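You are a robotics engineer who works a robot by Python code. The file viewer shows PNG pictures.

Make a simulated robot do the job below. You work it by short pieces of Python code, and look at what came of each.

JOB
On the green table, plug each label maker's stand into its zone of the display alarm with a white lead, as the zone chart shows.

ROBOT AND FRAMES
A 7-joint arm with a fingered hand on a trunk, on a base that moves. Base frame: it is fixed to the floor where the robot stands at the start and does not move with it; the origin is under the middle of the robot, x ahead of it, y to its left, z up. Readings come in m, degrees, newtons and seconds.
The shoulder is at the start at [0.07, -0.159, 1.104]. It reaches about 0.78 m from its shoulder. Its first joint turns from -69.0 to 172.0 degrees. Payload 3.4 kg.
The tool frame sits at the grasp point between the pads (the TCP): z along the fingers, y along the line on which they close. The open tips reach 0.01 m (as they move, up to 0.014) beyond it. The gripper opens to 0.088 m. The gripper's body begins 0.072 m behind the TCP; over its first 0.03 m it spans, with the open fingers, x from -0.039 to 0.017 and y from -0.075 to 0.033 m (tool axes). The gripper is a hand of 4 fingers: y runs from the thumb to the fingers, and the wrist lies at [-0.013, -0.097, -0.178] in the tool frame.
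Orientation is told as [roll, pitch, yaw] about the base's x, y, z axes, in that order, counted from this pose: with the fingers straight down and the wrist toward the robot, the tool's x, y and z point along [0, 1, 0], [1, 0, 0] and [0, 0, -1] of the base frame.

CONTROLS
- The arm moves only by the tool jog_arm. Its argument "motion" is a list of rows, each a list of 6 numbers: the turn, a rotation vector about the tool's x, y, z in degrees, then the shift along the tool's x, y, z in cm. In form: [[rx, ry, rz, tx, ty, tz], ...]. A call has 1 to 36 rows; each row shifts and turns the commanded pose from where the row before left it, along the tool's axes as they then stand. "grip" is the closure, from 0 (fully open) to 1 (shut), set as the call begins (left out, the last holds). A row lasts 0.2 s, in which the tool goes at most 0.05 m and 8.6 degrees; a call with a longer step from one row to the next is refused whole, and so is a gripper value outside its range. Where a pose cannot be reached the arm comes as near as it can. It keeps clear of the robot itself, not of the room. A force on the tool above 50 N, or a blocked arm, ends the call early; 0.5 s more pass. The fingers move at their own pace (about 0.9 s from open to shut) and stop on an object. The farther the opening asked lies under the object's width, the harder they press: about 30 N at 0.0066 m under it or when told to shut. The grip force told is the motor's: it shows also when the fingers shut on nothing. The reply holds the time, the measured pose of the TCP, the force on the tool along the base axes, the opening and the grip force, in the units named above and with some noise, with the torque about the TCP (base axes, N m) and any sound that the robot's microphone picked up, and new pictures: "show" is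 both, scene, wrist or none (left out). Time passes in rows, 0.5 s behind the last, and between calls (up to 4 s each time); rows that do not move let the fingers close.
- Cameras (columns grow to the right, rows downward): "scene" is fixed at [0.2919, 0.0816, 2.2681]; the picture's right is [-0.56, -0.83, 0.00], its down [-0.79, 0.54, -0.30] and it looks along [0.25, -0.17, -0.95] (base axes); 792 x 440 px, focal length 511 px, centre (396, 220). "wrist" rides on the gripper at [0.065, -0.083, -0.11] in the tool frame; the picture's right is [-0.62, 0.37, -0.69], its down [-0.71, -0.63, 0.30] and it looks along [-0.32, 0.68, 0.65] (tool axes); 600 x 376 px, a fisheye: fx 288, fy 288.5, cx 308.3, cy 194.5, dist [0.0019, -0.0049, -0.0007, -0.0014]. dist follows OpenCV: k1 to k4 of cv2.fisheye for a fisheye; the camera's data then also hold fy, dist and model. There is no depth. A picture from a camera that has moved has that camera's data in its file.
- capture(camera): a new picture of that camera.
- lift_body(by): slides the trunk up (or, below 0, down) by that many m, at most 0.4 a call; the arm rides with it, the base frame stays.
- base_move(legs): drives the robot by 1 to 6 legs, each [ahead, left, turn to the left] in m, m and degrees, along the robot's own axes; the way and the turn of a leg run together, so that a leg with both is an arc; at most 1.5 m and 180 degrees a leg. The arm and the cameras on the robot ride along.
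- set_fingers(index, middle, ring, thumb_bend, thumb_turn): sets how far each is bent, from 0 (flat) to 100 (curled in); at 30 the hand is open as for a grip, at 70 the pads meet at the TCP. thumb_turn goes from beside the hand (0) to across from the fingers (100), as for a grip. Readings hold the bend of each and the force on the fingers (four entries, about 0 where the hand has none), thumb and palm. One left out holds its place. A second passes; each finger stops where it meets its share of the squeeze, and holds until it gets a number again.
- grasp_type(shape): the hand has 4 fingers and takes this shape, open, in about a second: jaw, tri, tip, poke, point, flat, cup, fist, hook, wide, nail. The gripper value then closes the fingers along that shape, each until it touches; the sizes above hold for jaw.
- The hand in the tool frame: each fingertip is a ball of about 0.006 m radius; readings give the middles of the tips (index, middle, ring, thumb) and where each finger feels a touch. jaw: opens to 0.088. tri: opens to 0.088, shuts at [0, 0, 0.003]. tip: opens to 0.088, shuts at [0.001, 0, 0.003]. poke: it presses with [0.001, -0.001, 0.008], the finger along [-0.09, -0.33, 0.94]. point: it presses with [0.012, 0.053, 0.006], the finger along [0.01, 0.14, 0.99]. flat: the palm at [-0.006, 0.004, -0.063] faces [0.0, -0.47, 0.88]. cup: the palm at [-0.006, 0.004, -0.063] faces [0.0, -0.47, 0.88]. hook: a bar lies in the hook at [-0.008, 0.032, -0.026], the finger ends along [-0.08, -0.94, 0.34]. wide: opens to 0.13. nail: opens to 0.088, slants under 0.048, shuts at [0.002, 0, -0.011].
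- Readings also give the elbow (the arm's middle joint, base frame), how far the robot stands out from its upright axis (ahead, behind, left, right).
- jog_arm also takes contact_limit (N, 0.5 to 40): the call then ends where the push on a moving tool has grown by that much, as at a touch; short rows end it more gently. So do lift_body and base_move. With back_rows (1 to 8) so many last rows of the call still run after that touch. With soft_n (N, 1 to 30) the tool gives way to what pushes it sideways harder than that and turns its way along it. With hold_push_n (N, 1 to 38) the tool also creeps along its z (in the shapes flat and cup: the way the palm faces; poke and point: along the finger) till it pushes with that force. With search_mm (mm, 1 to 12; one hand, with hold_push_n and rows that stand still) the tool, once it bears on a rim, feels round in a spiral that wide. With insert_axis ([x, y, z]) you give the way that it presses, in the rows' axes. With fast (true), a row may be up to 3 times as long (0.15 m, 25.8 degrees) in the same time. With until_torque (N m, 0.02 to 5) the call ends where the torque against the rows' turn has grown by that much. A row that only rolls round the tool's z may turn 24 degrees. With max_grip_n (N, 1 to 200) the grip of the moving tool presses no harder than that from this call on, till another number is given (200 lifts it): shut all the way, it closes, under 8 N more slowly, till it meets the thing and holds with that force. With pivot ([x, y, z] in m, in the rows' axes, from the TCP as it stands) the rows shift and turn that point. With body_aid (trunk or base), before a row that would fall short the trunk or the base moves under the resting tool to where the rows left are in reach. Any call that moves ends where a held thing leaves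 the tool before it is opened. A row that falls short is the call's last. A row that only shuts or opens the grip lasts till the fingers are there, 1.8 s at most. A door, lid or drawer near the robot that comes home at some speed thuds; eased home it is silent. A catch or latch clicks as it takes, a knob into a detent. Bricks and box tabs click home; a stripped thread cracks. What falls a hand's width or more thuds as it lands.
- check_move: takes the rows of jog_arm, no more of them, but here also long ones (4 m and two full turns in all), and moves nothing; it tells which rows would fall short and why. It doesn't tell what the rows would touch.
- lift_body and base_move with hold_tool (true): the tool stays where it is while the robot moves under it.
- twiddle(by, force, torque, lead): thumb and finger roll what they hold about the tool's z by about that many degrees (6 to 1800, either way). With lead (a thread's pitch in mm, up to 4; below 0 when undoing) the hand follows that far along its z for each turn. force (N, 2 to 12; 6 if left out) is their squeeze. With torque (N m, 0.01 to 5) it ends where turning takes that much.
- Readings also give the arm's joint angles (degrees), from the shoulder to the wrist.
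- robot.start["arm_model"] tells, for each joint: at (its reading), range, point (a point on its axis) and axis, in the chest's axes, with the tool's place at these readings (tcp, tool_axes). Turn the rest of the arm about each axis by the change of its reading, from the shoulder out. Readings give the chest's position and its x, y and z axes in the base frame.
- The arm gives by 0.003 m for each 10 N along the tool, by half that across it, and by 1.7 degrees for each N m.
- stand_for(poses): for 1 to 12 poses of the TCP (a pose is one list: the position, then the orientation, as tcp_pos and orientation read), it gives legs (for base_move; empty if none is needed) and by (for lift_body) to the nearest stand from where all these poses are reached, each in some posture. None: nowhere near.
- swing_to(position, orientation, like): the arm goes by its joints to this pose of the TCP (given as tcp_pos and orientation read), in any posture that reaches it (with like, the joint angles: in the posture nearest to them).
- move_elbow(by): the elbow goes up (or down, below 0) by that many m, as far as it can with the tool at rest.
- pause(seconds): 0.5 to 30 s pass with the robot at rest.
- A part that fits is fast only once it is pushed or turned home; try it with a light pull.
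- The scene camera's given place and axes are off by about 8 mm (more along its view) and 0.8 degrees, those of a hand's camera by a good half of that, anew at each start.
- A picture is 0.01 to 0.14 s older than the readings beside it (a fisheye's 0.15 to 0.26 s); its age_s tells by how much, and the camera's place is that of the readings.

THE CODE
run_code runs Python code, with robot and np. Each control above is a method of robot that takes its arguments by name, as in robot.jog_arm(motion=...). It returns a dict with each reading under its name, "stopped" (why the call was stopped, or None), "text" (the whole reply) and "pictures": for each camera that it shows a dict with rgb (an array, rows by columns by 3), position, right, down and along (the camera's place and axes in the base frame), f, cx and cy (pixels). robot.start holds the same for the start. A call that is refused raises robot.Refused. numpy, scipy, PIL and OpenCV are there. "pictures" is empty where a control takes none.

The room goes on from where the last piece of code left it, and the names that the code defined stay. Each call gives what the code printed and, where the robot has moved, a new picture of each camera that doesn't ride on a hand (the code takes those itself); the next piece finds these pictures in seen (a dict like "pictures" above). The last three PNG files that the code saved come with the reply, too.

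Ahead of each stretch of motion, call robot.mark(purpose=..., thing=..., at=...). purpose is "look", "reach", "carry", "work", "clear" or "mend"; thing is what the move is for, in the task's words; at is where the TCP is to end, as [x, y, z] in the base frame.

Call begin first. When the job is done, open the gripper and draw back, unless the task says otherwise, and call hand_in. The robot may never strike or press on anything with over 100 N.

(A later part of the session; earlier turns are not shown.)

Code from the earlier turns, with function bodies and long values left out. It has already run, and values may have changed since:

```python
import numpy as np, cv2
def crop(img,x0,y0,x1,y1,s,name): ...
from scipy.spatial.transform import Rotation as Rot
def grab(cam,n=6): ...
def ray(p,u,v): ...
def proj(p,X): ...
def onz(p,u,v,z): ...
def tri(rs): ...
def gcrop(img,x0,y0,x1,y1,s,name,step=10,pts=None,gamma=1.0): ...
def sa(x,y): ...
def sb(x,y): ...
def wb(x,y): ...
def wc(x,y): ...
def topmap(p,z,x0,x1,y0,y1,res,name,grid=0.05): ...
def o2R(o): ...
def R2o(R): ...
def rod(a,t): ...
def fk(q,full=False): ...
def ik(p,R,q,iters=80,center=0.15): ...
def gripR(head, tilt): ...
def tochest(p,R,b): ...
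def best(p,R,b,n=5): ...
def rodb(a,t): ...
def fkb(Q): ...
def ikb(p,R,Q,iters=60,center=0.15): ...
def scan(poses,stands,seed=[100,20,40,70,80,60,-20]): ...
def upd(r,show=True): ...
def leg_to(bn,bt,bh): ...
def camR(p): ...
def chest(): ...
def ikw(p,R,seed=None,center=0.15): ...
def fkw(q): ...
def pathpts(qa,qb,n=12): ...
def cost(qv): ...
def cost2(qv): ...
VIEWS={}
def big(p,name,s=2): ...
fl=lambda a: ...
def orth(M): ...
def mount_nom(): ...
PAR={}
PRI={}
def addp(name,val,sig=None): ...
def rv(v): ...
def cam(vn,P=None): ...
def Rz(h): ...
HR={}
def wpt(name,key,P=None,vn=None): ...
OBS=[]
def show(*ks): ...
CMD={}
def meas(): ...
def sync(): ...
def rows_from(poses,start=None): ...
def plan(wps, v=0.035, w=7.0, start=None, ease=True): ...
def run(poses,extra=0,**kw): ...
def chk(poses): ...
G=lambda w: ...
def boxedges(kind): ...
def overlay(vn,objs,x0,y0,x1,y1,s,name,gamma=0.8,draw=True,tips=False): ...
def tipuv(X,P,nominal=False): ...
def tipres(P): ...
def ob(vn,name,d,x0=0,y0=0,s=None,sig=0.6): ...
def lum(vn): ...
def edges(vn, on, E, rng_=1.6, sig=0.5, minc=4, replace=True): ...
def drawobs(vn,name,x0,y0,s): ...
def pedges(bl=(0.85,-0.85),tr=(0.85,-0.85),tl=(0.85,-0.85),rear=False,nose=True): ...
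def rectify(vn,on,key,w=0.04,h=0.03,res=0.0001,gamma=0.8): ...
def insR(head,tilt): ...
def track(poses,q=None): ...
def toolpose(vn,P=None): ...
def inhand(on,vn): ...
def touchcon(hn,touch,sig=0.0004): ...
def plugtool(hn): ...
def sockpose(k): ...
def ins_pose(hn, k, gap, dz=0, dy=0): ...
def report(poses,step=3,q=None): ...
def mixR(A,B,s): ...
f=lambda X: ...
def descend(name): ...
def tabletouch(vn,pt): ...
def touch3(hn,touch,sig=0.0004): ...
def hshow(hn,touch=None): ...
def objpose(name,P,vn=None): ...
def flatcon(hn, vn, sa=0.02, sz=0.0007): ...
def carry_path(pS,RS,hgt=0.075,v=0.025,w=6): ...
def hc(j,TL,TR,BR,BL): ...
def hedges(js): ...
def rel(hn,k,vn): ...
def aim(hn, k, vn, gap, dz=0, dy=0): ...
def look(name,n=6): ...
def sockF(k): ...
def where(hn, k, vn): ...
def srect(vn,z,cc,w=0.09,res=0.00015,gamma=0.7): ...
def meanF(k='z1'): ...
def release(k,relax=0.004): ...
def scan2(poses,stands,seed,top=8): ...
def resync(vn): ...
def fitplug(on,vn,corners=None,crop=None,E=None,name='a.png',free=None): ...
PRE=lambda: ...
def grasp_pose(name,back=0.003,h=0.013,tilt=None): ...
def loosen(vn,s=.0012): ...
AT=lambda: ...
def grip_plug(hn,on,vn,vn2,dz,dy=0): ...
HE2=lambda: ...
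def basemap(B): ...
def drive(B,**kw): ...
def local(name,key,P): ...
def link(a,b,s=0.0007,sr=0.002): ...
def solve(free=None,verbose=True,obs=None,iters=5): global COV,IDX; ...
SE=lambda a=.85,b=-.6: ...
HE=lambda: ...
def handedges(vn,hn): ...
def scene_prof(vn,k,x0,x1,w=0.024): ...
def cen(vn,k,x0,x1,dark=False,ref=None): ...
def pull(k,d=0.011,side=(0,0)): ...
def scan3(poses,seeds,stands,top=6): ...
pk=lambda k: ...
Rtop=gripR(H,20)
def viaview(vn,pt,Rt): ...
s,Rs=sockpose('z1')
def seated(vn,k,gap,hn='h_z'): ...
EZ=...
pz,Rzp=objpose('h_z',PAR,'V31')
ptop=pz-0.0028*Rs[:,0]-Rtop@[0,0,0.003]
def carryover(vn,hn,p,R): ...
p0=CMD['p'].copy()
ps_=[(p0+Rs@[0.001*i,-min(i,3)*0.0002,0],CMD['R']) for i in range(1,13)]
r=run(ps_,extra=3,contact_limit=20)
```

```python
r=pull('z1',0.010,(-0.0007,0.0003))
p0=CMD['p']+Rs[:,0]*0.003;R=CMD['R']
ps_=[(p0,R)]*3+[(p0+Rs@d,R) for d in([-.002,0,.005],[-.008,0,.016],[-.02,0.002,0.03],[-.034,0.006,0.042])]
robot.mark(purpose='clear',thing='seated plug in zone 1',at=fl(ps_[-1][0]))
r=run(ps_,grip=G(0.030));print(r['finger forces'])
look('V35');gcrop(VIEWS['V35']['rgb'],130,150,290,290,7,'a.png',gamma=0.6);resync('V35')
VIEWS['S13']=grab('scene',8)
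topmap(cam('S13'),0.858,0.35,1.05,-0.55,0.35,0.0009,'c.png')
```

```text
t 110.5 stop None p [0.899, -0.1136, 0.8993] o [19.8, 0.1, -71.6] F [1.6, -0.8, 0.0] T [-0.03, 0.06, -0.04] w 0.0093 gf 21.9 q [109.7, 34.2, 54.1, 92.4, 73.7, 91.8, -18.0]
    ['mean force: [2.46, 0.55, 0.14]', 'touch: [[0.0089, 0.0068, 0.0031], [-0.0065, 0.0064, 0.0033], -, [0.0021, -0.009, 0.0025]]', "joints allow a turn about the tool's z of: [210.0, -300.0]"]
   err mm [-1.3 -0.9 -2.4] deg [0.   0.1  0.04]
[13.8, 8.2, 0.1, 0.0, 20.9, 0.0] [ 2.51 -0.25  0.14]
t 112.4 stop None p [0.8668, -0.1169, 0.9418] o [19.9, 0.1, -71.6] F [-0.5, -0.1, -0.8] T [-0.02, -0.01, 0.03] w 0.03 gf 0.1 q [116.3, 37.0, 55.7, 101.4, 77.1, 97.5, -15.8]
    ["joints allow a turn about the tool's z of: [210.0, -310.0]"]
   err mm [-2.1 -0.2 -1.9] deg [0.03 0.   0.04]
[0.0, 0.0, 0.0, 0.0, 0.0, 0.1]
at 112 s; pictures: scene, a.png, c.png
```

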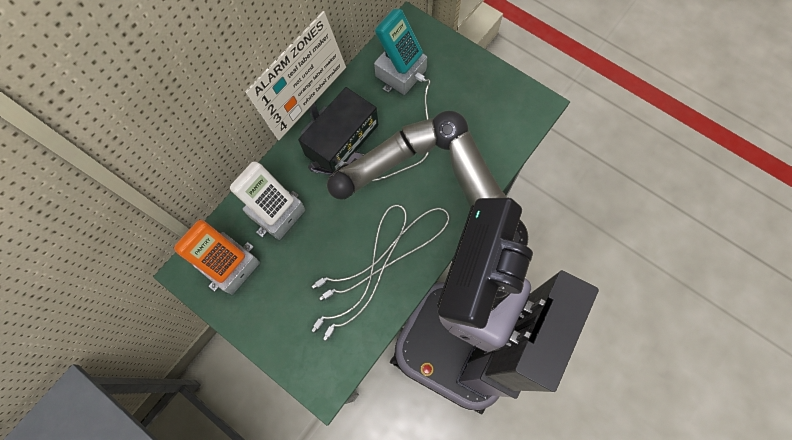

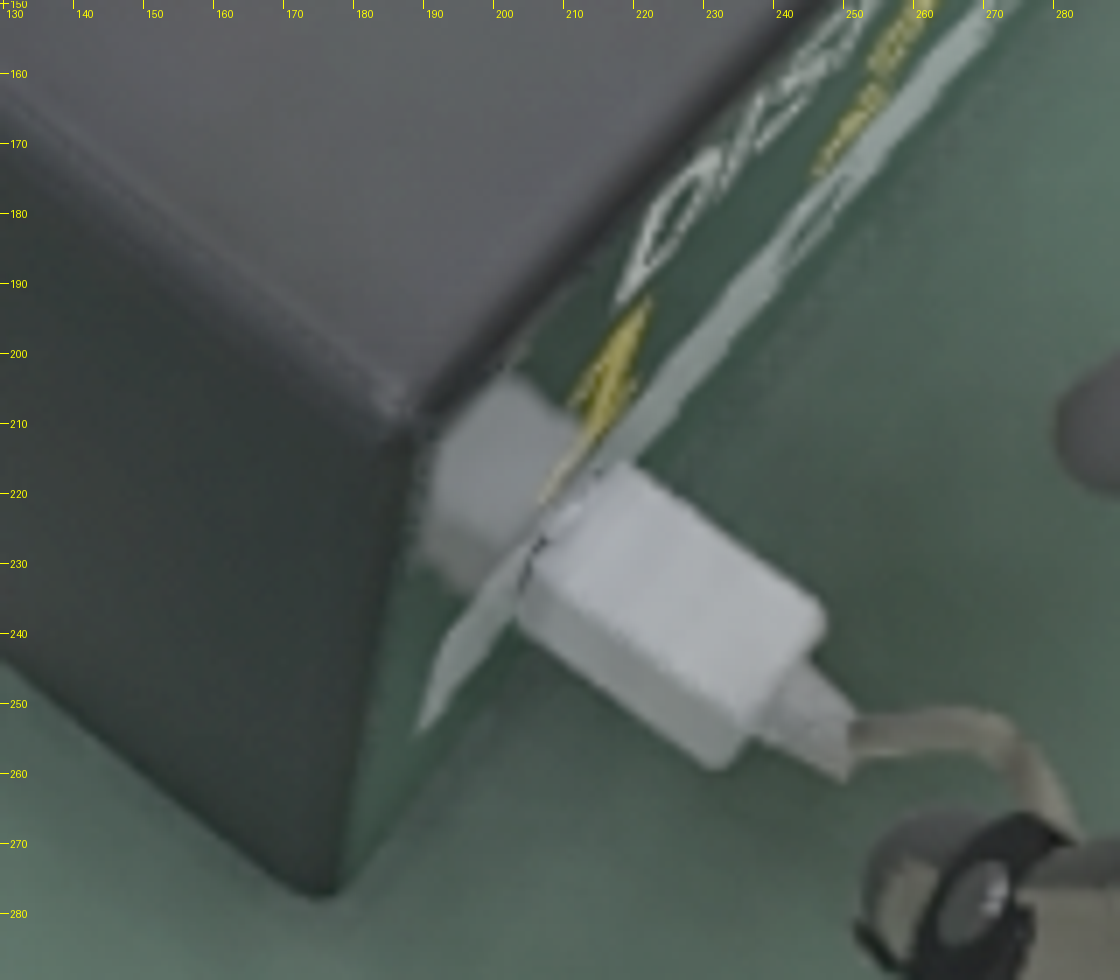

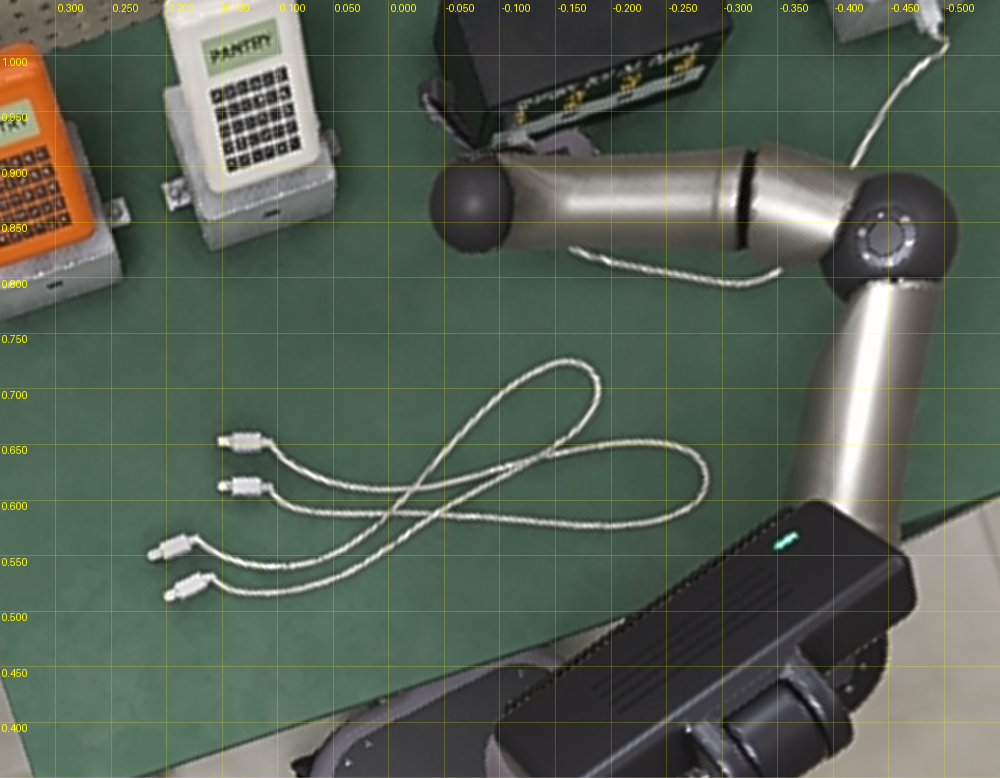

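```python
def to_pregrasp(on,vn,lift=0.035,op=0.025,go=True,mid=None):
    pg,Rg=grasp_pose(on);pp=pg+[0,0,0.045]-0.008*Rg[:,0]*[1,1,0];p0,R0=CMD['p'],CMD['R']
    wp=[(p0+(pp-p0)*0.2+[0,0,lift*0.8],mixR(R0,Rg,0.14)),(p0+(pp-p0)*0.62+[0,0,lift],mixR(R0,Rg,0.64)),(pp,Rg)] if mid is None else mid+[(pp,Rg)]
    ps_=plan(wp,v=0.032,w=7);report(ps_,4);t=chk(ps_+plan([(pg,Rg)],start=ps_[-1]))
    if go and 'every row' in t:
        robot.mark(purpose='reach',thing=go,at=fl(pg))
        r=run(ps_,extra=2,grip=G(op));print(r['fingertips'],r['elbow'])
        look(vn);resync(vn);loosen(vn,.002);PRI[on]=(PAR[on].copy(),np.array([.02,.02,.3]))
        OBS[:]=[o for o in OBS if o['o']!=on]
        overlay(vn,[on],195,195,315,310,9,'a.png',tips=True);big(VIEWS[vn],'b.png')
    return ps_
ps_=to_pregrasp('B2','V36',go='near plug of the second white lead')
```

```text
0 [ 0.8587 -0.1096  0.9457] n0.781 t-0.374 hand zmin 0.137 nmax 0.800 [119.  36.  53. 103.  79.  95. -15.] 0.0 elb [ 0.7  -0.31  1.21]
4 [ 0.7769 -0.0411  0.9633] n0.725 t-0.283 hand zmin 0.154 nmax 0.733 [129.  25.  51. 116.  84.  87. -14.] 0.0 elb [ 0.67 -0.27  1.26]
8 [0.702  0.0216 0.9598] n0.673 t-0.200 hand zmin 0.151 nmax 0.696 [131.  19.  56. 125.  78.  78. -20.] 0.0 elb [ 0.66 -0.24  1.28]
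12 [0.6211 0.0894 0.9487] n0.618 t-0.110 hand zmin 0.140 nmax 0.650 [127.  10.  63. 126.  70.  72. -28.] 0.0 elb [ 0.66 -0.2   1.27]
16 [0.5361 0.1606 0.912 ] n0.559 t-0.016 hand zmin 0.103 nmax 0.598 [117.  -2.  67. 118.  59.  66. -37.] 0.0 elb [ 0.65 -0.13  1.22]
17 [0.5279 0.1675 0.908 ] n0.554 t-0.007 hand zmin 0.099 nmax 0.594 [115.  -3.  68. 117.  57.  66. -39.] 0.0 elb [ 0.65 -0.13  1.22]
20 every row is in reach
fingertips at the last pose, as now bent (base frame): [[0.541, 0.192, 0.861], [0.547, 0.179, 0.855], [0.537, 0.14, 0.899], [0.506, 0.166, 0.86]]
t 116.9 stop None p [0.5297, 0.1669, 0.9062] o [19.9, -0.1, 26.4] F [-0.3, 0.2, -0.6] T [0.02, -0.01, -0.01] w 0.0258 gf 0.0 q [110.2, -1.9, 70.0, 116.5, 55.5, 69.5, -41.2]
    ['mean force: [-0.47, 0.51, -0.14]', "joints allow a turn about the tool's z of: [260.0, -260.0]"]
   err mm [ 1.8 -0.6 -1.8] deg [-0.04 -0.13 -0.21]
[[0.0065, 0.0189, 0.0023], [-0.0073, 0.0179, 0.0028], [-0.0211, -0.0065, -0.0458], [-0.0001, -0.0191, 0.0023]] [0.6563, -0.1296, 1.1978]
a.png crop 195 195 9
at 117 s; pictures: scene, a.png, b.png
```

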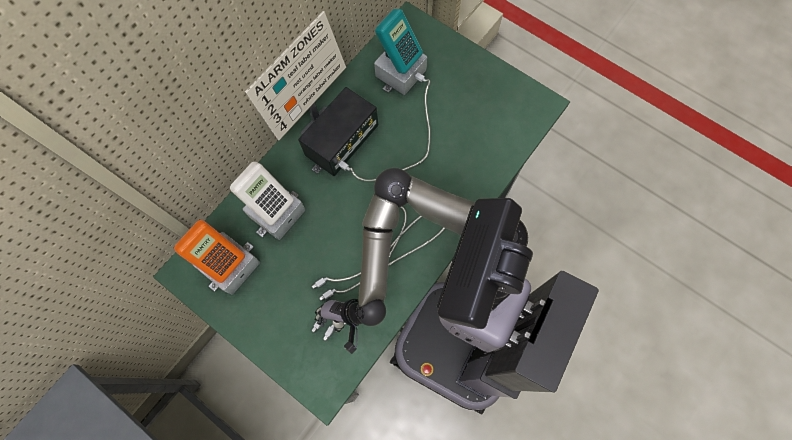

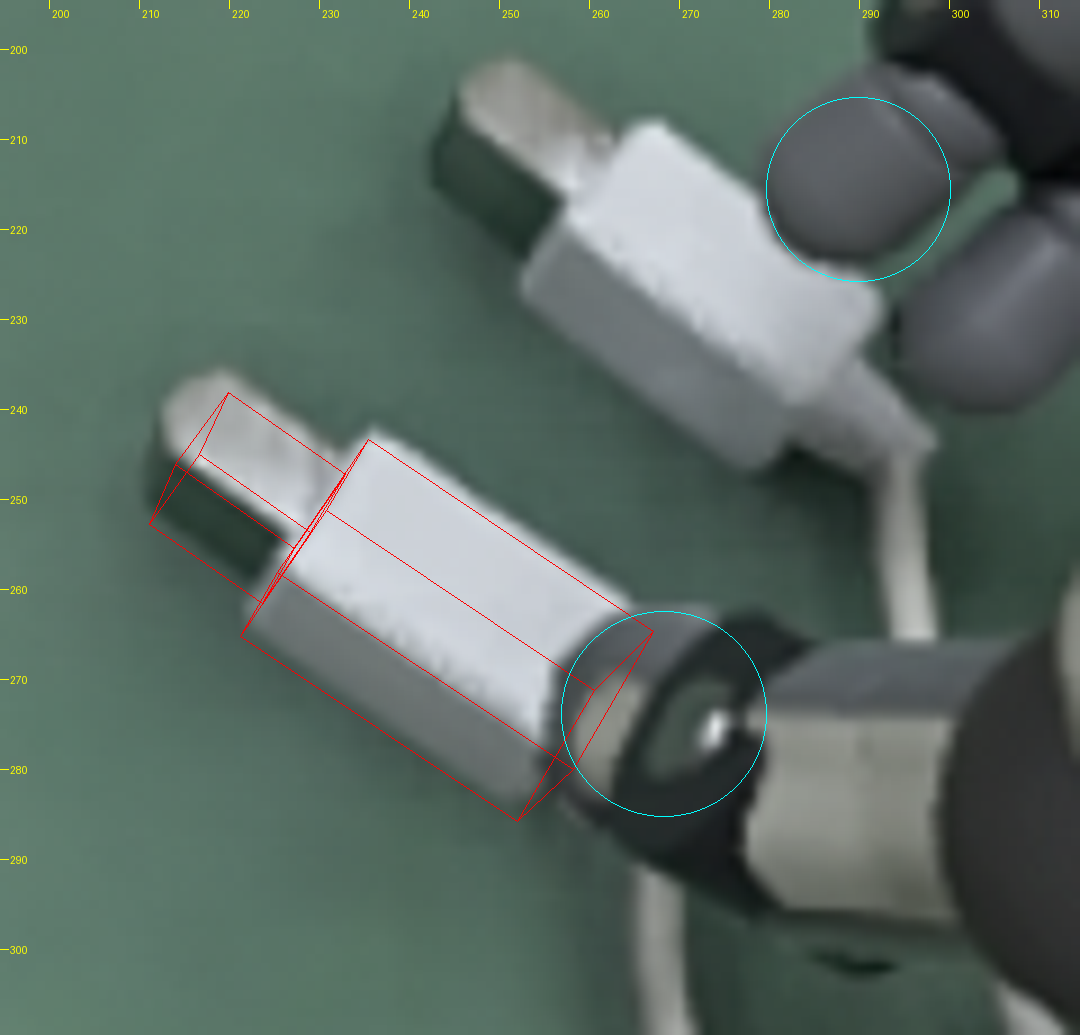

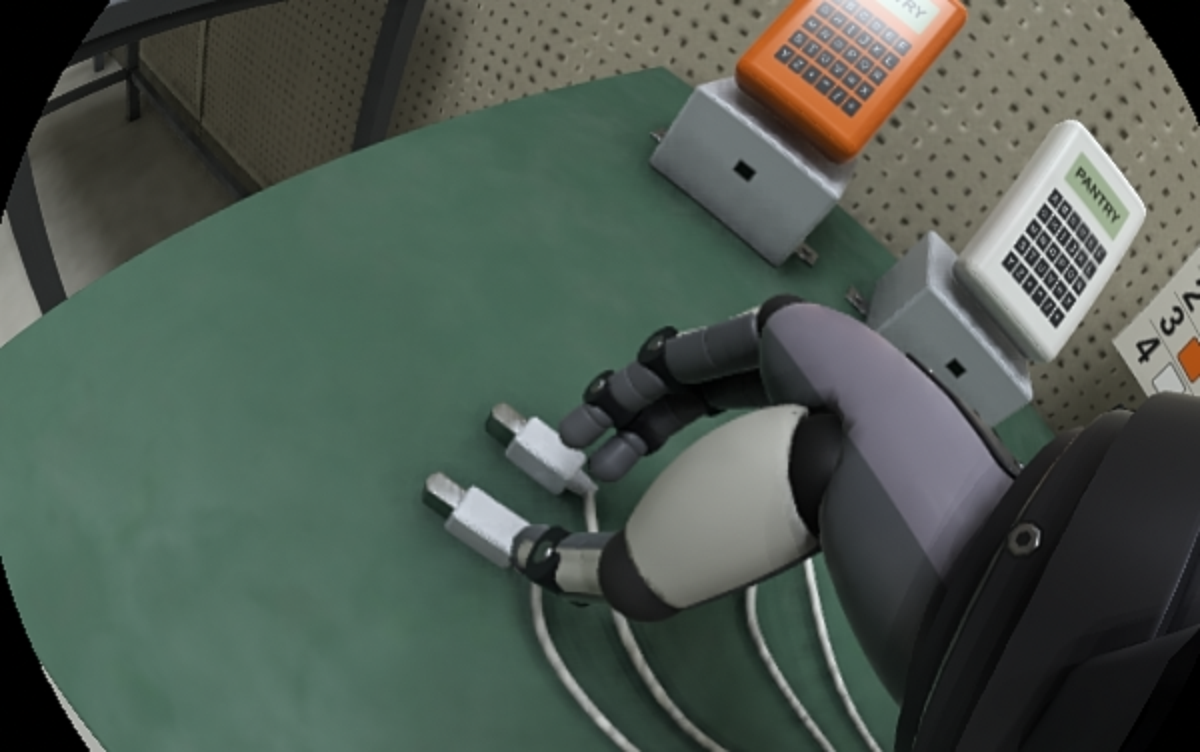

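```python
fitplug('B2','V36',dict(FRT=(370,425),FLT=(277,567),FLB=(240,612),RLB=(518,812)),(195,195,9),PRE());show('B2','v_V36')
def descend(name,vn,h=0.0128):
    pg,Rg=viaview(vn,*grasp_pose(name,h=h));print(pg)
    ps_=plan([(pg+[0,0,0.018]-0.001*Rg[:,0]*[1,1,0],Rg),(pg+[0,0,0.005],Rg)],v=0.008,ease=False)+[(pg+[0,0,z],Rg) for z in(0.003,0.0015,0)]
    r=run(ps_,extra=1,contact_limit=3);print(r['finger forces'],r['fingertips']);return r
r=descend('B2','V36')
look('V37');loosen('V37',.002);PAR['v_V37']=PAR['v_V36'].copy();link('V36','V37',.001)
overlay('V37',['B2'],225,180,335,290,10,'b.png',tips=True)
```

```text
V36/B2:0.9
a.png crop 189 219 9
B2 [0.5227 0.1783 2.0163] +- [0.0021 0.002  0.0089] deg 115.5
v_V36 [-0.     -0.     -0.0012 -0.0011  0.0014  0.    ] +- [0.002  0.002  0.0013 0.003  0.0029 0.003 ] 
[0.5245 0.1745 0.864 ]
t 119.4 stop stopped in row 7: the force on the tool changed by as much as was asked; the commanded pose now lies on the row's line, as far along as the tool got p [0.525, 0.1732, 0.8705] o [20.0, -0.2, 25.4] F [-0.6, 0.9, 1.3] T [0.05, -0.09, -0.02] w 0.0258 gf 0.0 q [106.3, -6.1, 65.7, 113.4, 50.8, 69.4, -36.8]
    ['touch: [-, [-0.0091, 0.0315, 0.0012], -, -]', "joints allow a turn about the tool's z of: [260.0, -260.0]", "stopped in row 7: the force on the tool changed by as much as was asked; the commanded pose now lies on the row's line, as far along as the tool got"]
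[0.0, 1.5, 0.0, 0.0, 0.0, 0.0] [[0.0065, 0.0189, 0.0023], [-0.0064, 0.019, 0.0031], [-0.0211, -0.0065, -0.0458], [-0.0002, -0.0193, 0.0016]]
b.png crop 225 180 10
at 120 s; pictures: scene, a.png, b.png
```

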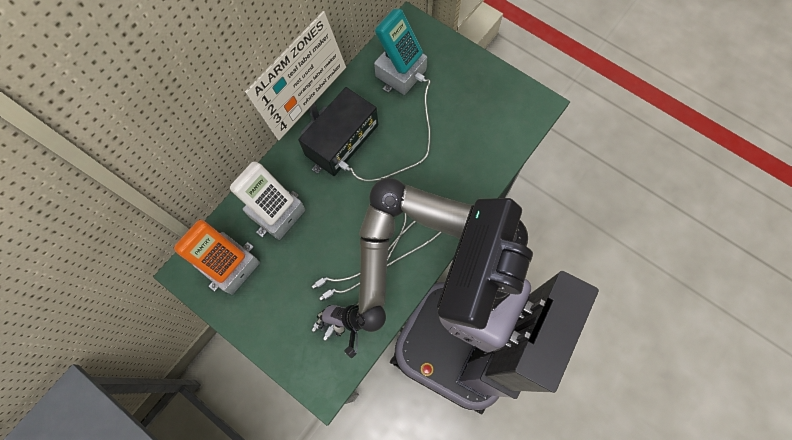

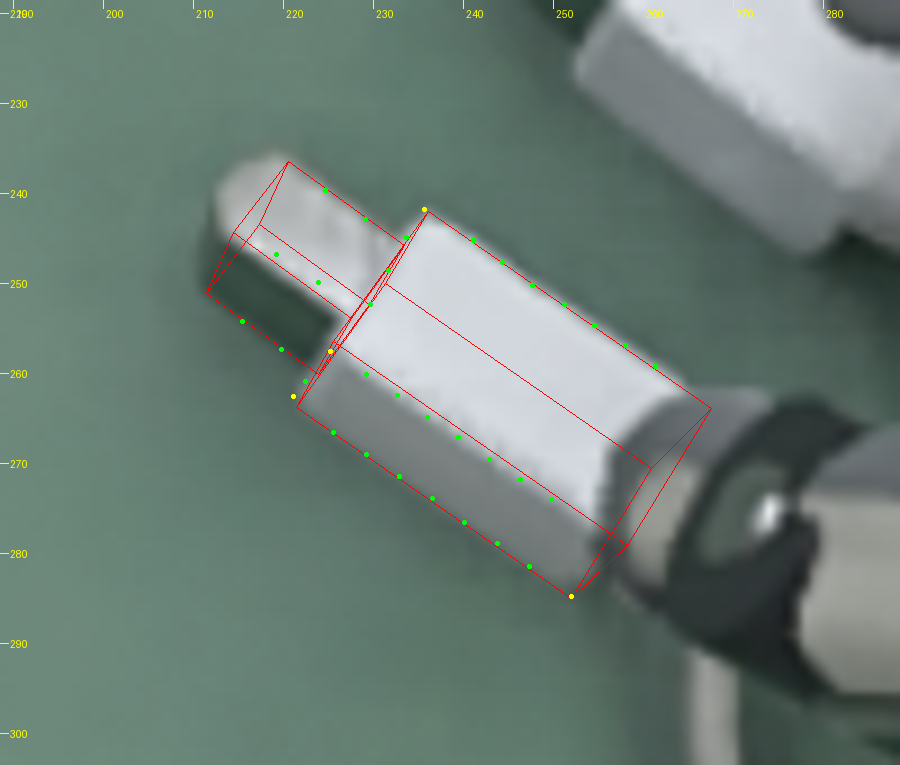

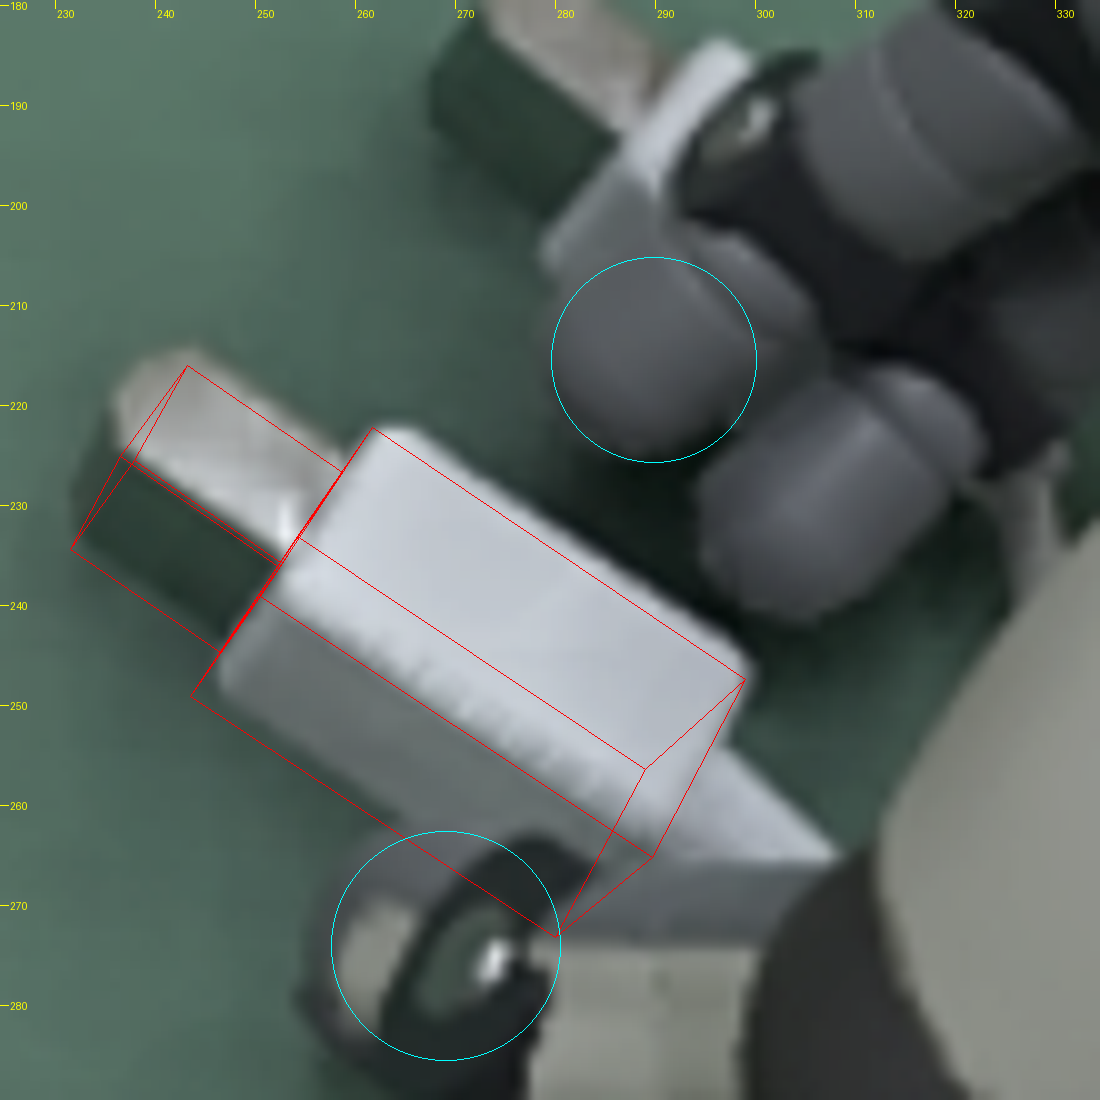

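```python
fitplug('B2','V37',dict(FRT=(388,412),FLT=(280,590),FLB=(210,682),RRT=(765,663)),(225,180,10),AT(),free=['B2','v_V36','v_V37'])
p,R=inhand('B2','V37');off=R.T@([0,0,0.0035]-p);print(p,'pinch in plug',off,np.degrees(Rot.from_matrix(gripR(0,20)@R).as_rotvec()),PAR['v_V37'])
pg,Rg=viaview('V37',*grasp_pose('B2',h=0.0128));pg=pg-0.003*Rg[:,1];print(pg-CMD['p'])
p0=CMD['p'].copy();d=pg-p0;dh=d*[1,1,0];dv=d*[0,0,1]
ps_=[(p0+dh*a+dv*b,Rg) for a,b in((0.2,0),(0.5,0.05),(0.7,0.2),(0.85,0.4),(1,0.6),(1,0.8),(1,1))]
r=run(ps_,extra=1,contact_limit=3,grip=G(0.0155));print(r['finger forces'],r['fingertips'])
look('V38');loosen('V38',.002);PAR['v_V38']=PAR['v_V37'].copy()
overlay('V38',['B2'],225,180,335,290,10,'b.png',tips=True)
```

```text
V36/B2:0.9 V37/B2:1.2 lV36V37:0.4
a.png crop 217 202 9
[0.0009 0.0009 0.0122] pinch in plug [-0.0038  0.0009  0.0079] [ 0.0644 -0.0508  0.1544] [-0.0005 -0.     -0.0014 -0.001   0.0014 -0.    ]
[-0.0023 -0.0002 -0.0062]
t 121.2 stop stopped in row 6: the force on the tool changed by as much as was asked; the commanded pose now lies on the row's line, as far along as the tool got p [0.5227, 0.1735, 0.8703] o [20.0, -0.1, 25.4] F [0.7, 0.2, 2.2] T [-0.02, 0.0, -0.02] w 0.0127 gf 4.2 q [106.3, -6.2, 65.8, 113.5, 50.9, 69.5, -36.6]
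    ['touch: [[0.0057, 0.0082, 0.0064], [-0.0067, 0.0072, 0.0038], -, [-0.0009, -0.0063, 0.0039]]', "joints allow a turn about the tool's z of: [260.0, -260.0]", "stopped in row 6: the force on the tool changed by as much as was asked; the commanded pose now lies on the row's line, as far along as the tool got"]
[0.9, 2.2, 0.0, 0.0, 2.2, 0.2] [[0.0068, 0.0109, 0.0033], [-0.0072, 0.0125, 0.0031], [-0.0216, -0.0048, -0.0532], [0.0007, -0.0116, 0.0019]]
b.png crop 225 180 10
at 121 s; pictures: scene, a.png, b.png
```

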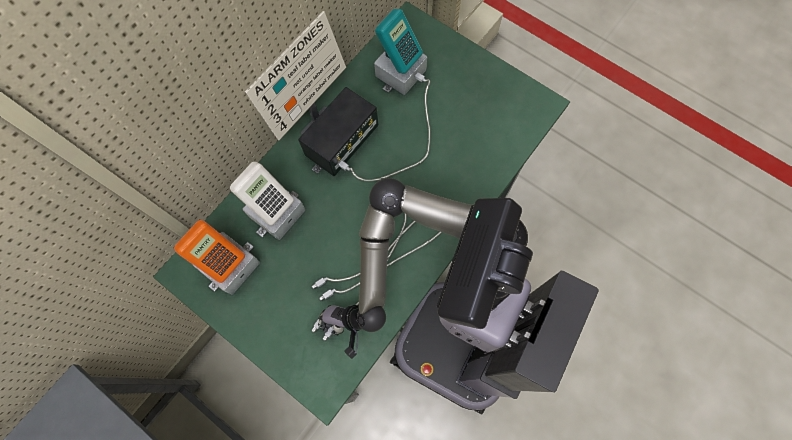

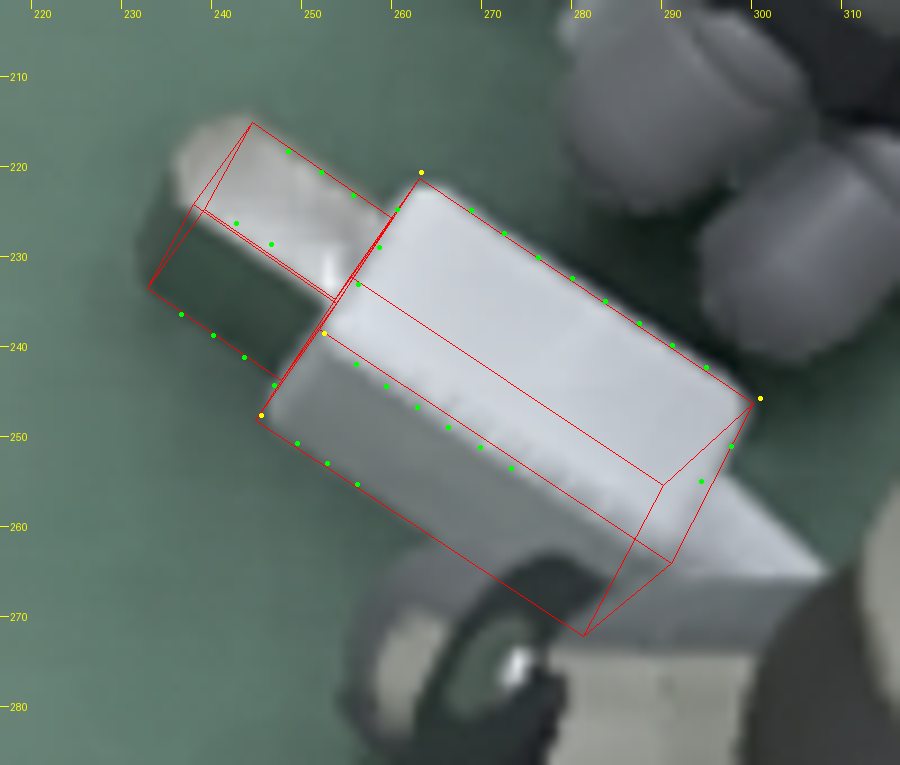

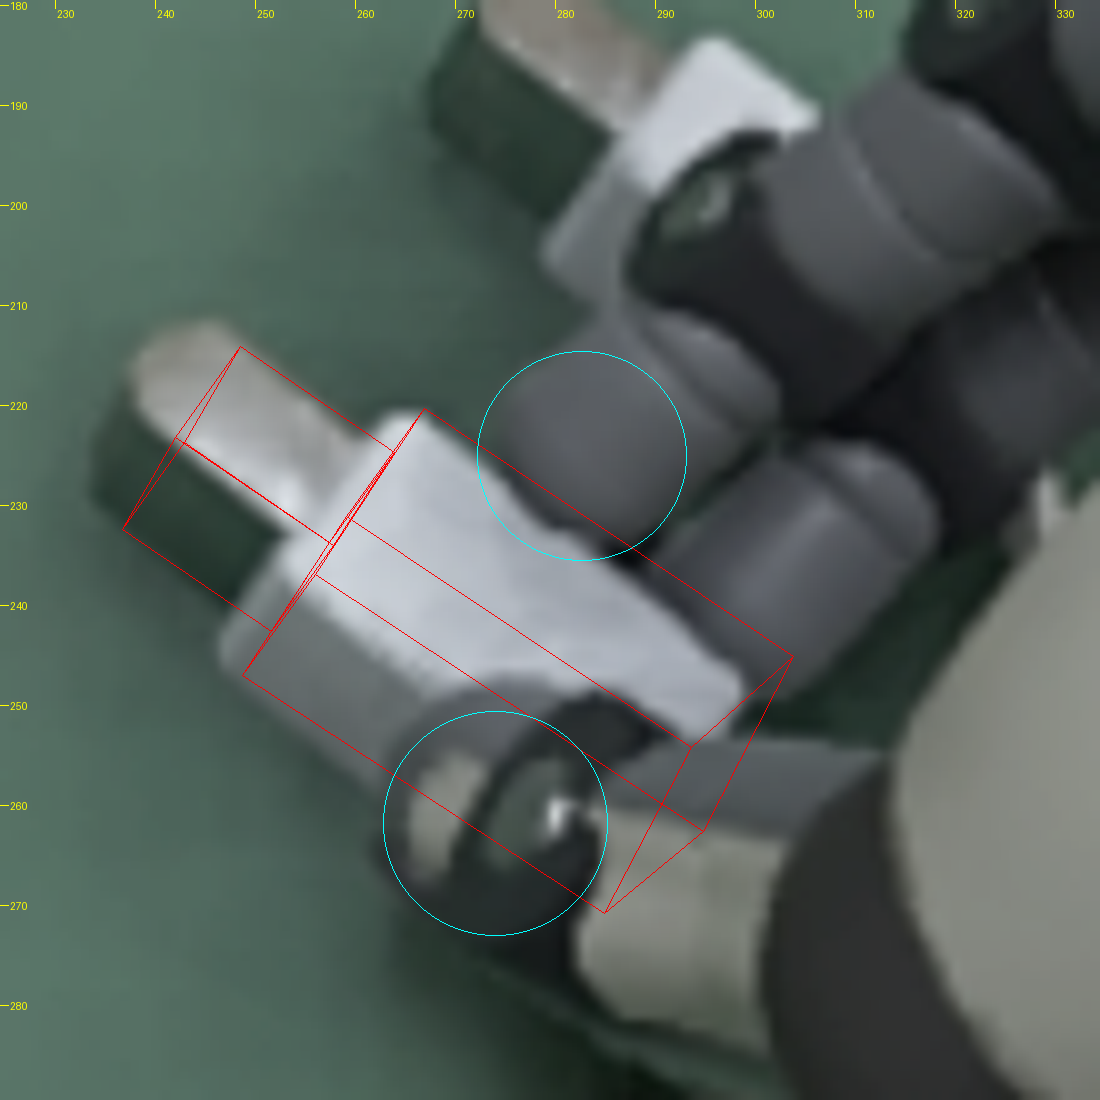

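```python
robot.mark(purpose='reach',thing='near plug of the second white lead',at=fl(CMD['p']-0.007*CMD['R'][:,1]-[0,0,0.007]))
p0=CMD['p'].copy();Rg=CMD['R'];yv=Rg[:,1]
r=run([(p0+[0,0,0.001]-yv*d,Rg) for d in(0.001,0.003,0.0055,0.007)])
r=run([(CMD['p'],Rg)],extra=1,grip=G(0.022));print(r['finger forces'],r['fingertips'])
look('V39');resync('V39');loosen('V39',.002);PAR['v_V39']=PAR['v_V37'].copy();PRI['v_V39']=(PAR['v_V37'].copy(),np.array([.001]*3+[.003]*3))
addp('B2b',PAR['B2']+np.r_[(-0.008*yv)[:2],0],[.01,.01,.3])
overlay('V39',['B2b'],225,170,335,290,10,'b.png',tips=True)
```

```text
t 122.5 stop None p [0.5172, 0.1719, 0.8713] o [19.9, 0.0, 25.4] F [1.5, 0.6, 0.5] T [-0.01, 0.01, -0.01] w 0.0145 gf 1.1 q [106.5, -6.7, 66.1, 114.5, 51.1, 70.4, -35.7]
    ['touch: [-, [-0.0072, 0.0066, 0.0042], -, -]', "joints allow a turn about the tool's z of: [260.0, -260.0]"]
   err mm [0.8 1.4 0. ] deg [-0.13  0.05 -0.  ]
t 123.7 stop None p [0.5171, 0.172, 0.8712] o [19.9, 0.0, 25.4] F [-0.1, 0.6, 0.1] T [-0.01, 0.01, 0.0] w 0.0221 gf 0.0 q [106.5, -6.7, 66.1, 114.4, 51.0, 70.4, -35.7]
    ['mean force: [0.01, 0.02, 0.0]', "joints allow a turn about the tool's z of: [260.0, -260.0]"]
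   err mm [ 0.7  1.5 -0.1] deg [-0.13  0.05 -0.  ]
[0.0, 0.0, 0.1, 0.0, 0.0, 0.0] [[0.0076, 0.0161, 0.0038], [-0.0072, 0.0172, 0.0042], [-0.0211, -0.0063, -0.0476], [0.0001, -0.0181, 0.0023]]
b.png crop 225 170 10
at 124 s; pictures: scene, b.png
```

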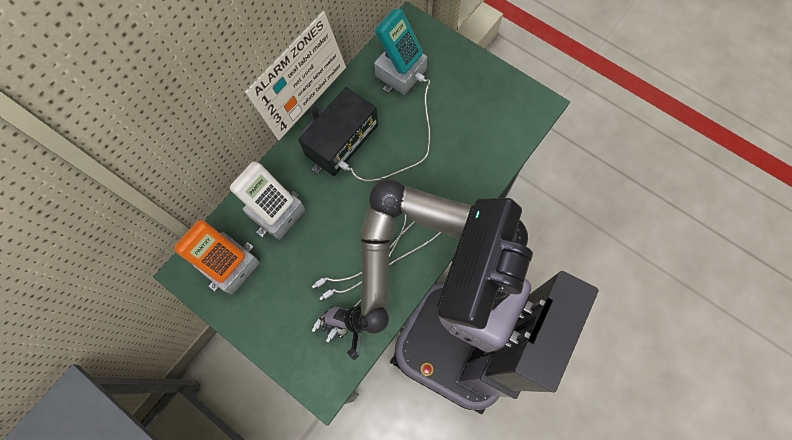

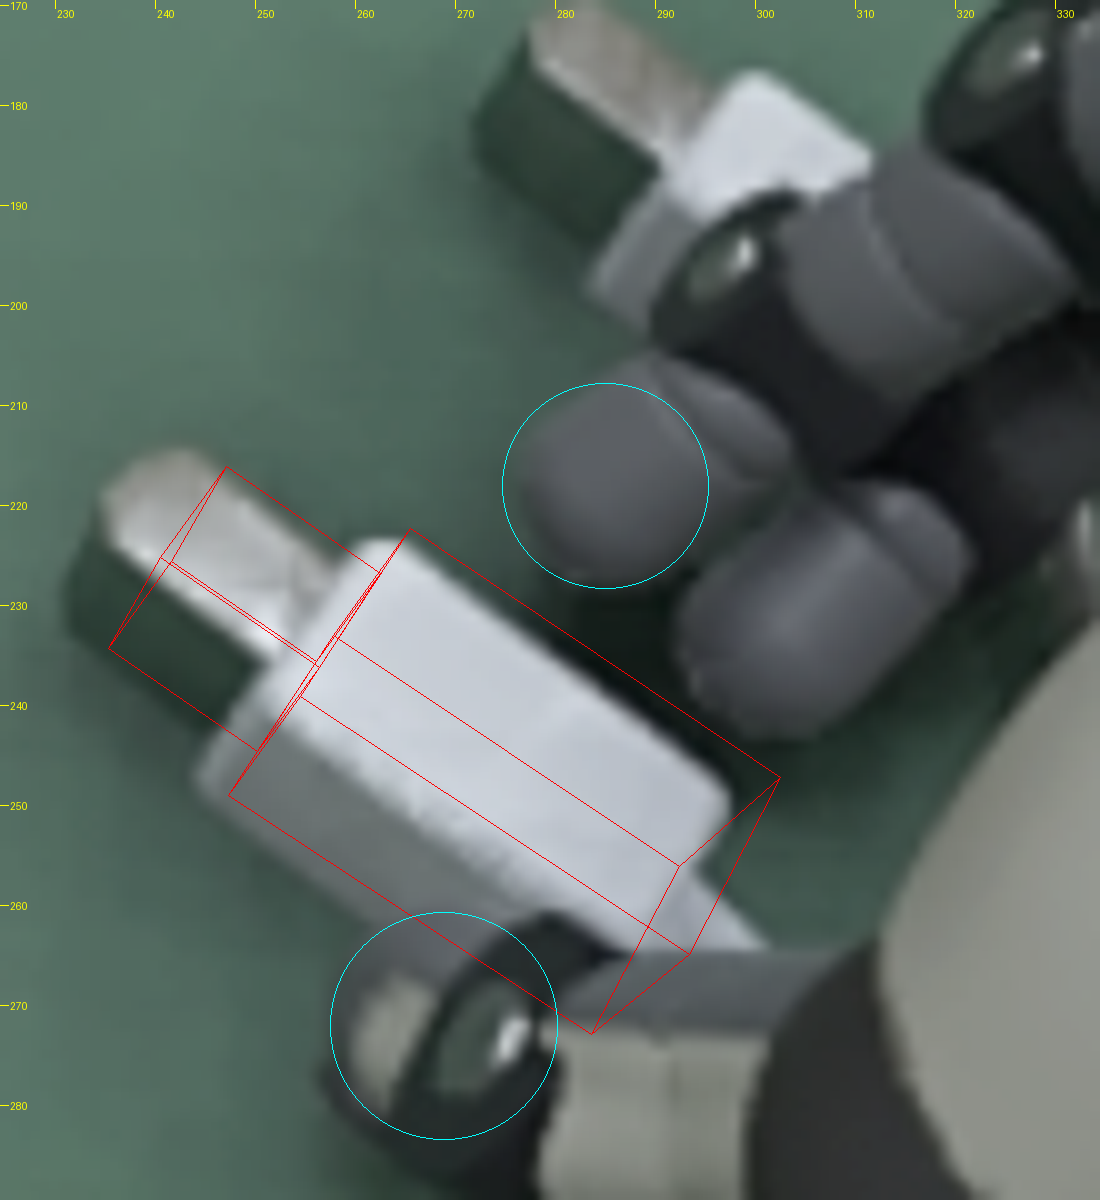

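```python
fitplug('B2b','V39',dict(FRT=(378,525),FLT=(266,702),FLB=(187,778),RRT=(742,795)),(225,170,10),AT())
p,R=inhand('B2b','V39');off=R.T@([0,0,0.0035]-p);print(p,'pinch in plug',off,np.degrees(Rot.from_matrix(gripR(0,20)@R).as_rotvec()),PAR['v_V39'])
pg,Rg=viaview('V39',*grasp_pose('B2b',h=0.0125));pg=pg-0.0012*Rg[:,1];print(pg-CMD['p'])
p0,R0=CMD['p'].copy(),CMD['R'];d=pg-p0;dh=d*[1,1,0];dv=d*[0,0,1]
ps_=[(p0+dh*a+dv*b,mixR(R0,Rg,a)) for a,b in((0.4,0.1),(0.8,0.3),(1,0.5),(1,0.7),(1,0.85),(1,1))]
r=run(ps_,extra=1,contact_limit=3);print(r['finger forces'],r['fingertips'])
look('V40');loosen('V40',.002);PAR['v_V40']=PAR['v_V39'].copy();link('V39','V40',.001)
overlay('V40',['B2b'],225,170,335,290,10,'b.png',tips=True)
```

```text
V39/B2b:1.1
a.png crop 215 204 9
[ 0.0012 -0.0005  0.0128] pinch in plug [-0.0043 -0.0008  0.0083] [-0.2133 -0.1429 -3.1458] [-0.0004 -0.     -0.0013 -0.002   0.0028 -0.    ]
[-0.0024  0.0004 -0.0069]
t 125.3 stop None p [0.5129, 0.1715, 0.8624] o [19.8, 0.2, 22.6] F [-0.2, 1.1, 0.1] T [0.01, 0.02, 0.01] w 0.0221 gf 0.1 q [105.4, -8.6, 65.7, 113.3, 51.3, 72.5, -32.9]
    ["joints allow a turn about the tool's z of: [250.0, -270.0]"]
   err mm [-1.3 -0.  -1.4] deg [-0.37  0.28  0.28]
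[0.0, 0.0, 0.0, 0.0, 0.1, 0.1] [[0.0076, 0.0161, 0.0038], [-0.0072, 0.0172, 0.0042], [-0.0211, -0.0063, -0.0476], [0.0001, -0.0181, 0.0023]]
b.png crop 225 170 10
at 125 s; pictures: scene, a.png, b.png
```

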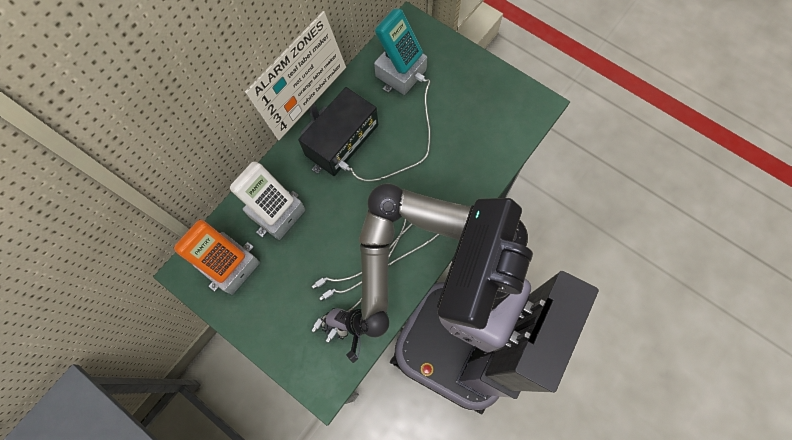

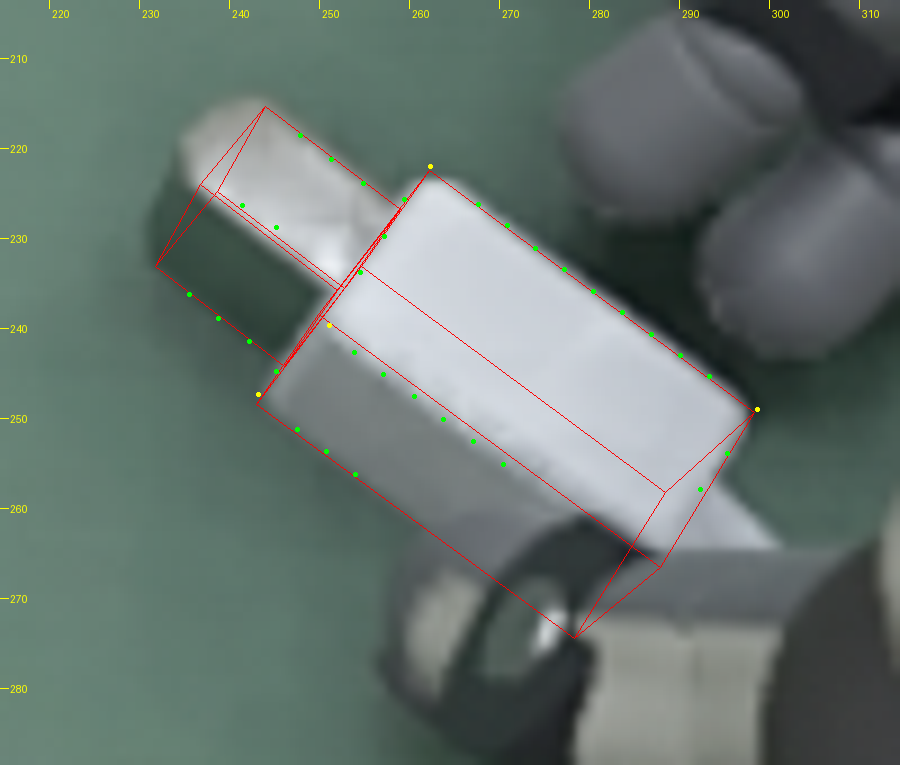

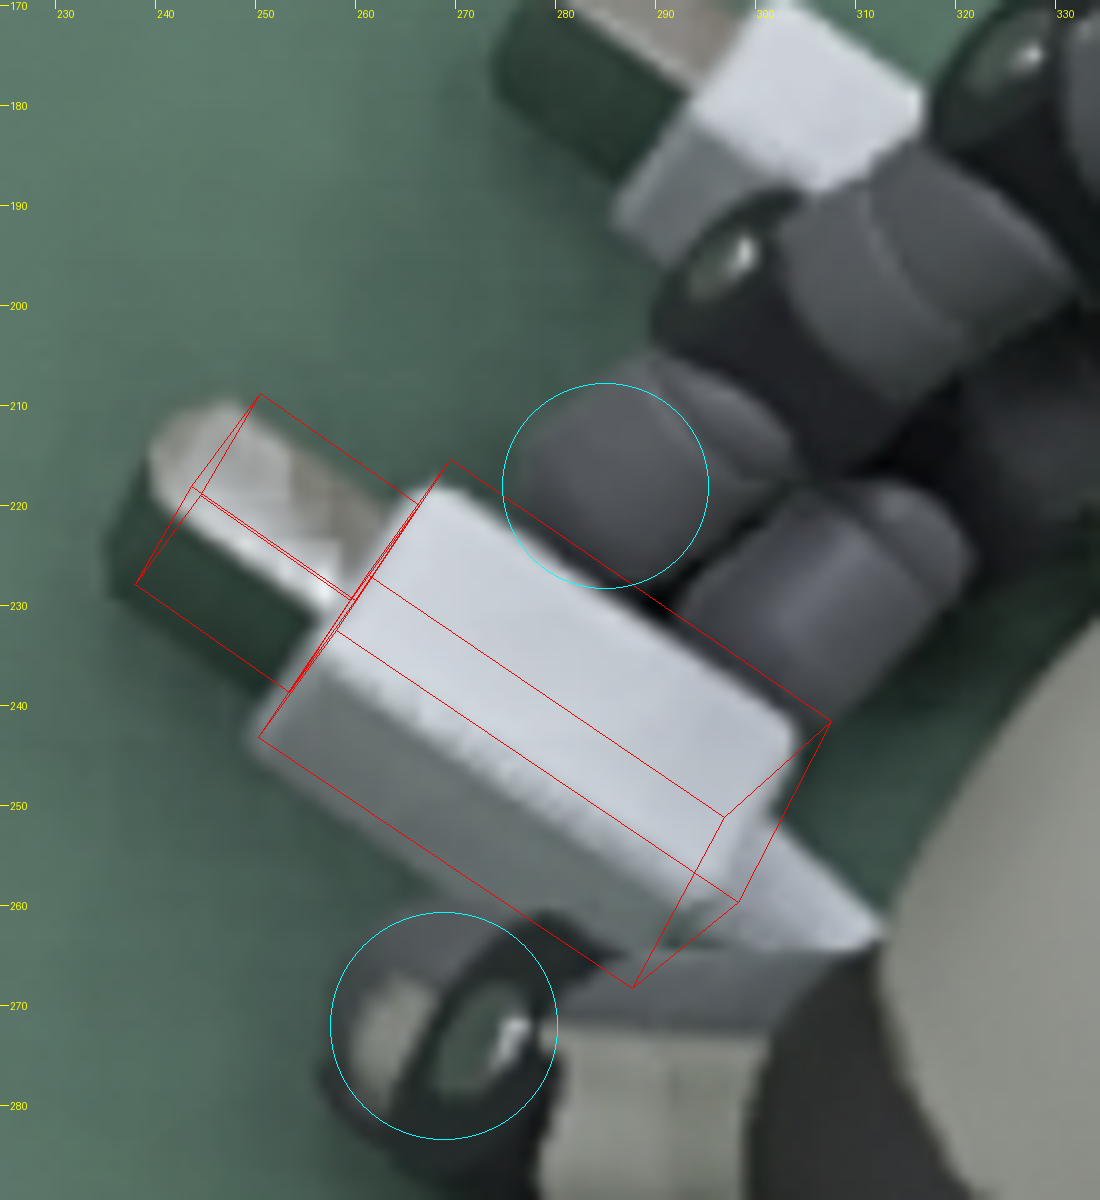

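```python
fitplug('B2b','V40',dict(FRT=(435,473),FLT=(325,655),FLB=(240,742),RRT=(808,730)),(225,170,10),AT(),free=['B2b','v_V39','v_V40'])
p,R=inhand('B2b','V40');off=R.T@([0,0,0.0035]-p);print(p,'pinch in plug',off,np.degrees(Rot.from_matrix(gripR(0,20)@R).as_rotvec()),PAR['v_V40'])
grip_plug('h_6','B2b','V40','V41',-0.0012,0)
```

```text
V39/B2b:1.1 V40/B2b:1.2 lV39V40:0.6
a.png crop 221 199 9
[0.0026 0.0008 0.0064] pinch in plug [-0.0035  0.0007  0.0019] [-0.2621 -0.1786 -0.5921] [ 0.0005 -0.0002 -0.0001 -0.0015  0.0019  0.0001]
t 127.1 stop None p [0.5146, 0.1698, 0.8632] o [20.1, 0.0, 22.6] F [-0.4, -0.2, 1.2] T [-0.02, -0.03, 0.02] w 0.0075 gf 14.0 q [105.3, -8.7, 65.5, 113.3, 51.2, 72.5, -32.7]
    ['mean force: [0.39, 0.08, 2.09]', 'touch: [[0.0068, 0.0048, 0.0041], [-0.0082, 0.0067, 0.0038], -, [-0.0001, -0.0082, 0.0025]]', "joints allow a turn about the tool's z of: [250.0, -270.0]"]
   err mm [ 0.4 -1.7  0.6] deg [-0.02  0.21  0.28]
[7.8, 7.6, 0.1, 0.0, 14.4, 0.1] [[0.008, 0.0071, 0.0049], [-0.0067, 0.01, 0.0037], [-0.0208, -0.006, -0.053], [-0.0008, -0.0119, 0.0026]]
b.png crop 225 180 10
at 127 s; pictures: scene, a.png, b.png
```

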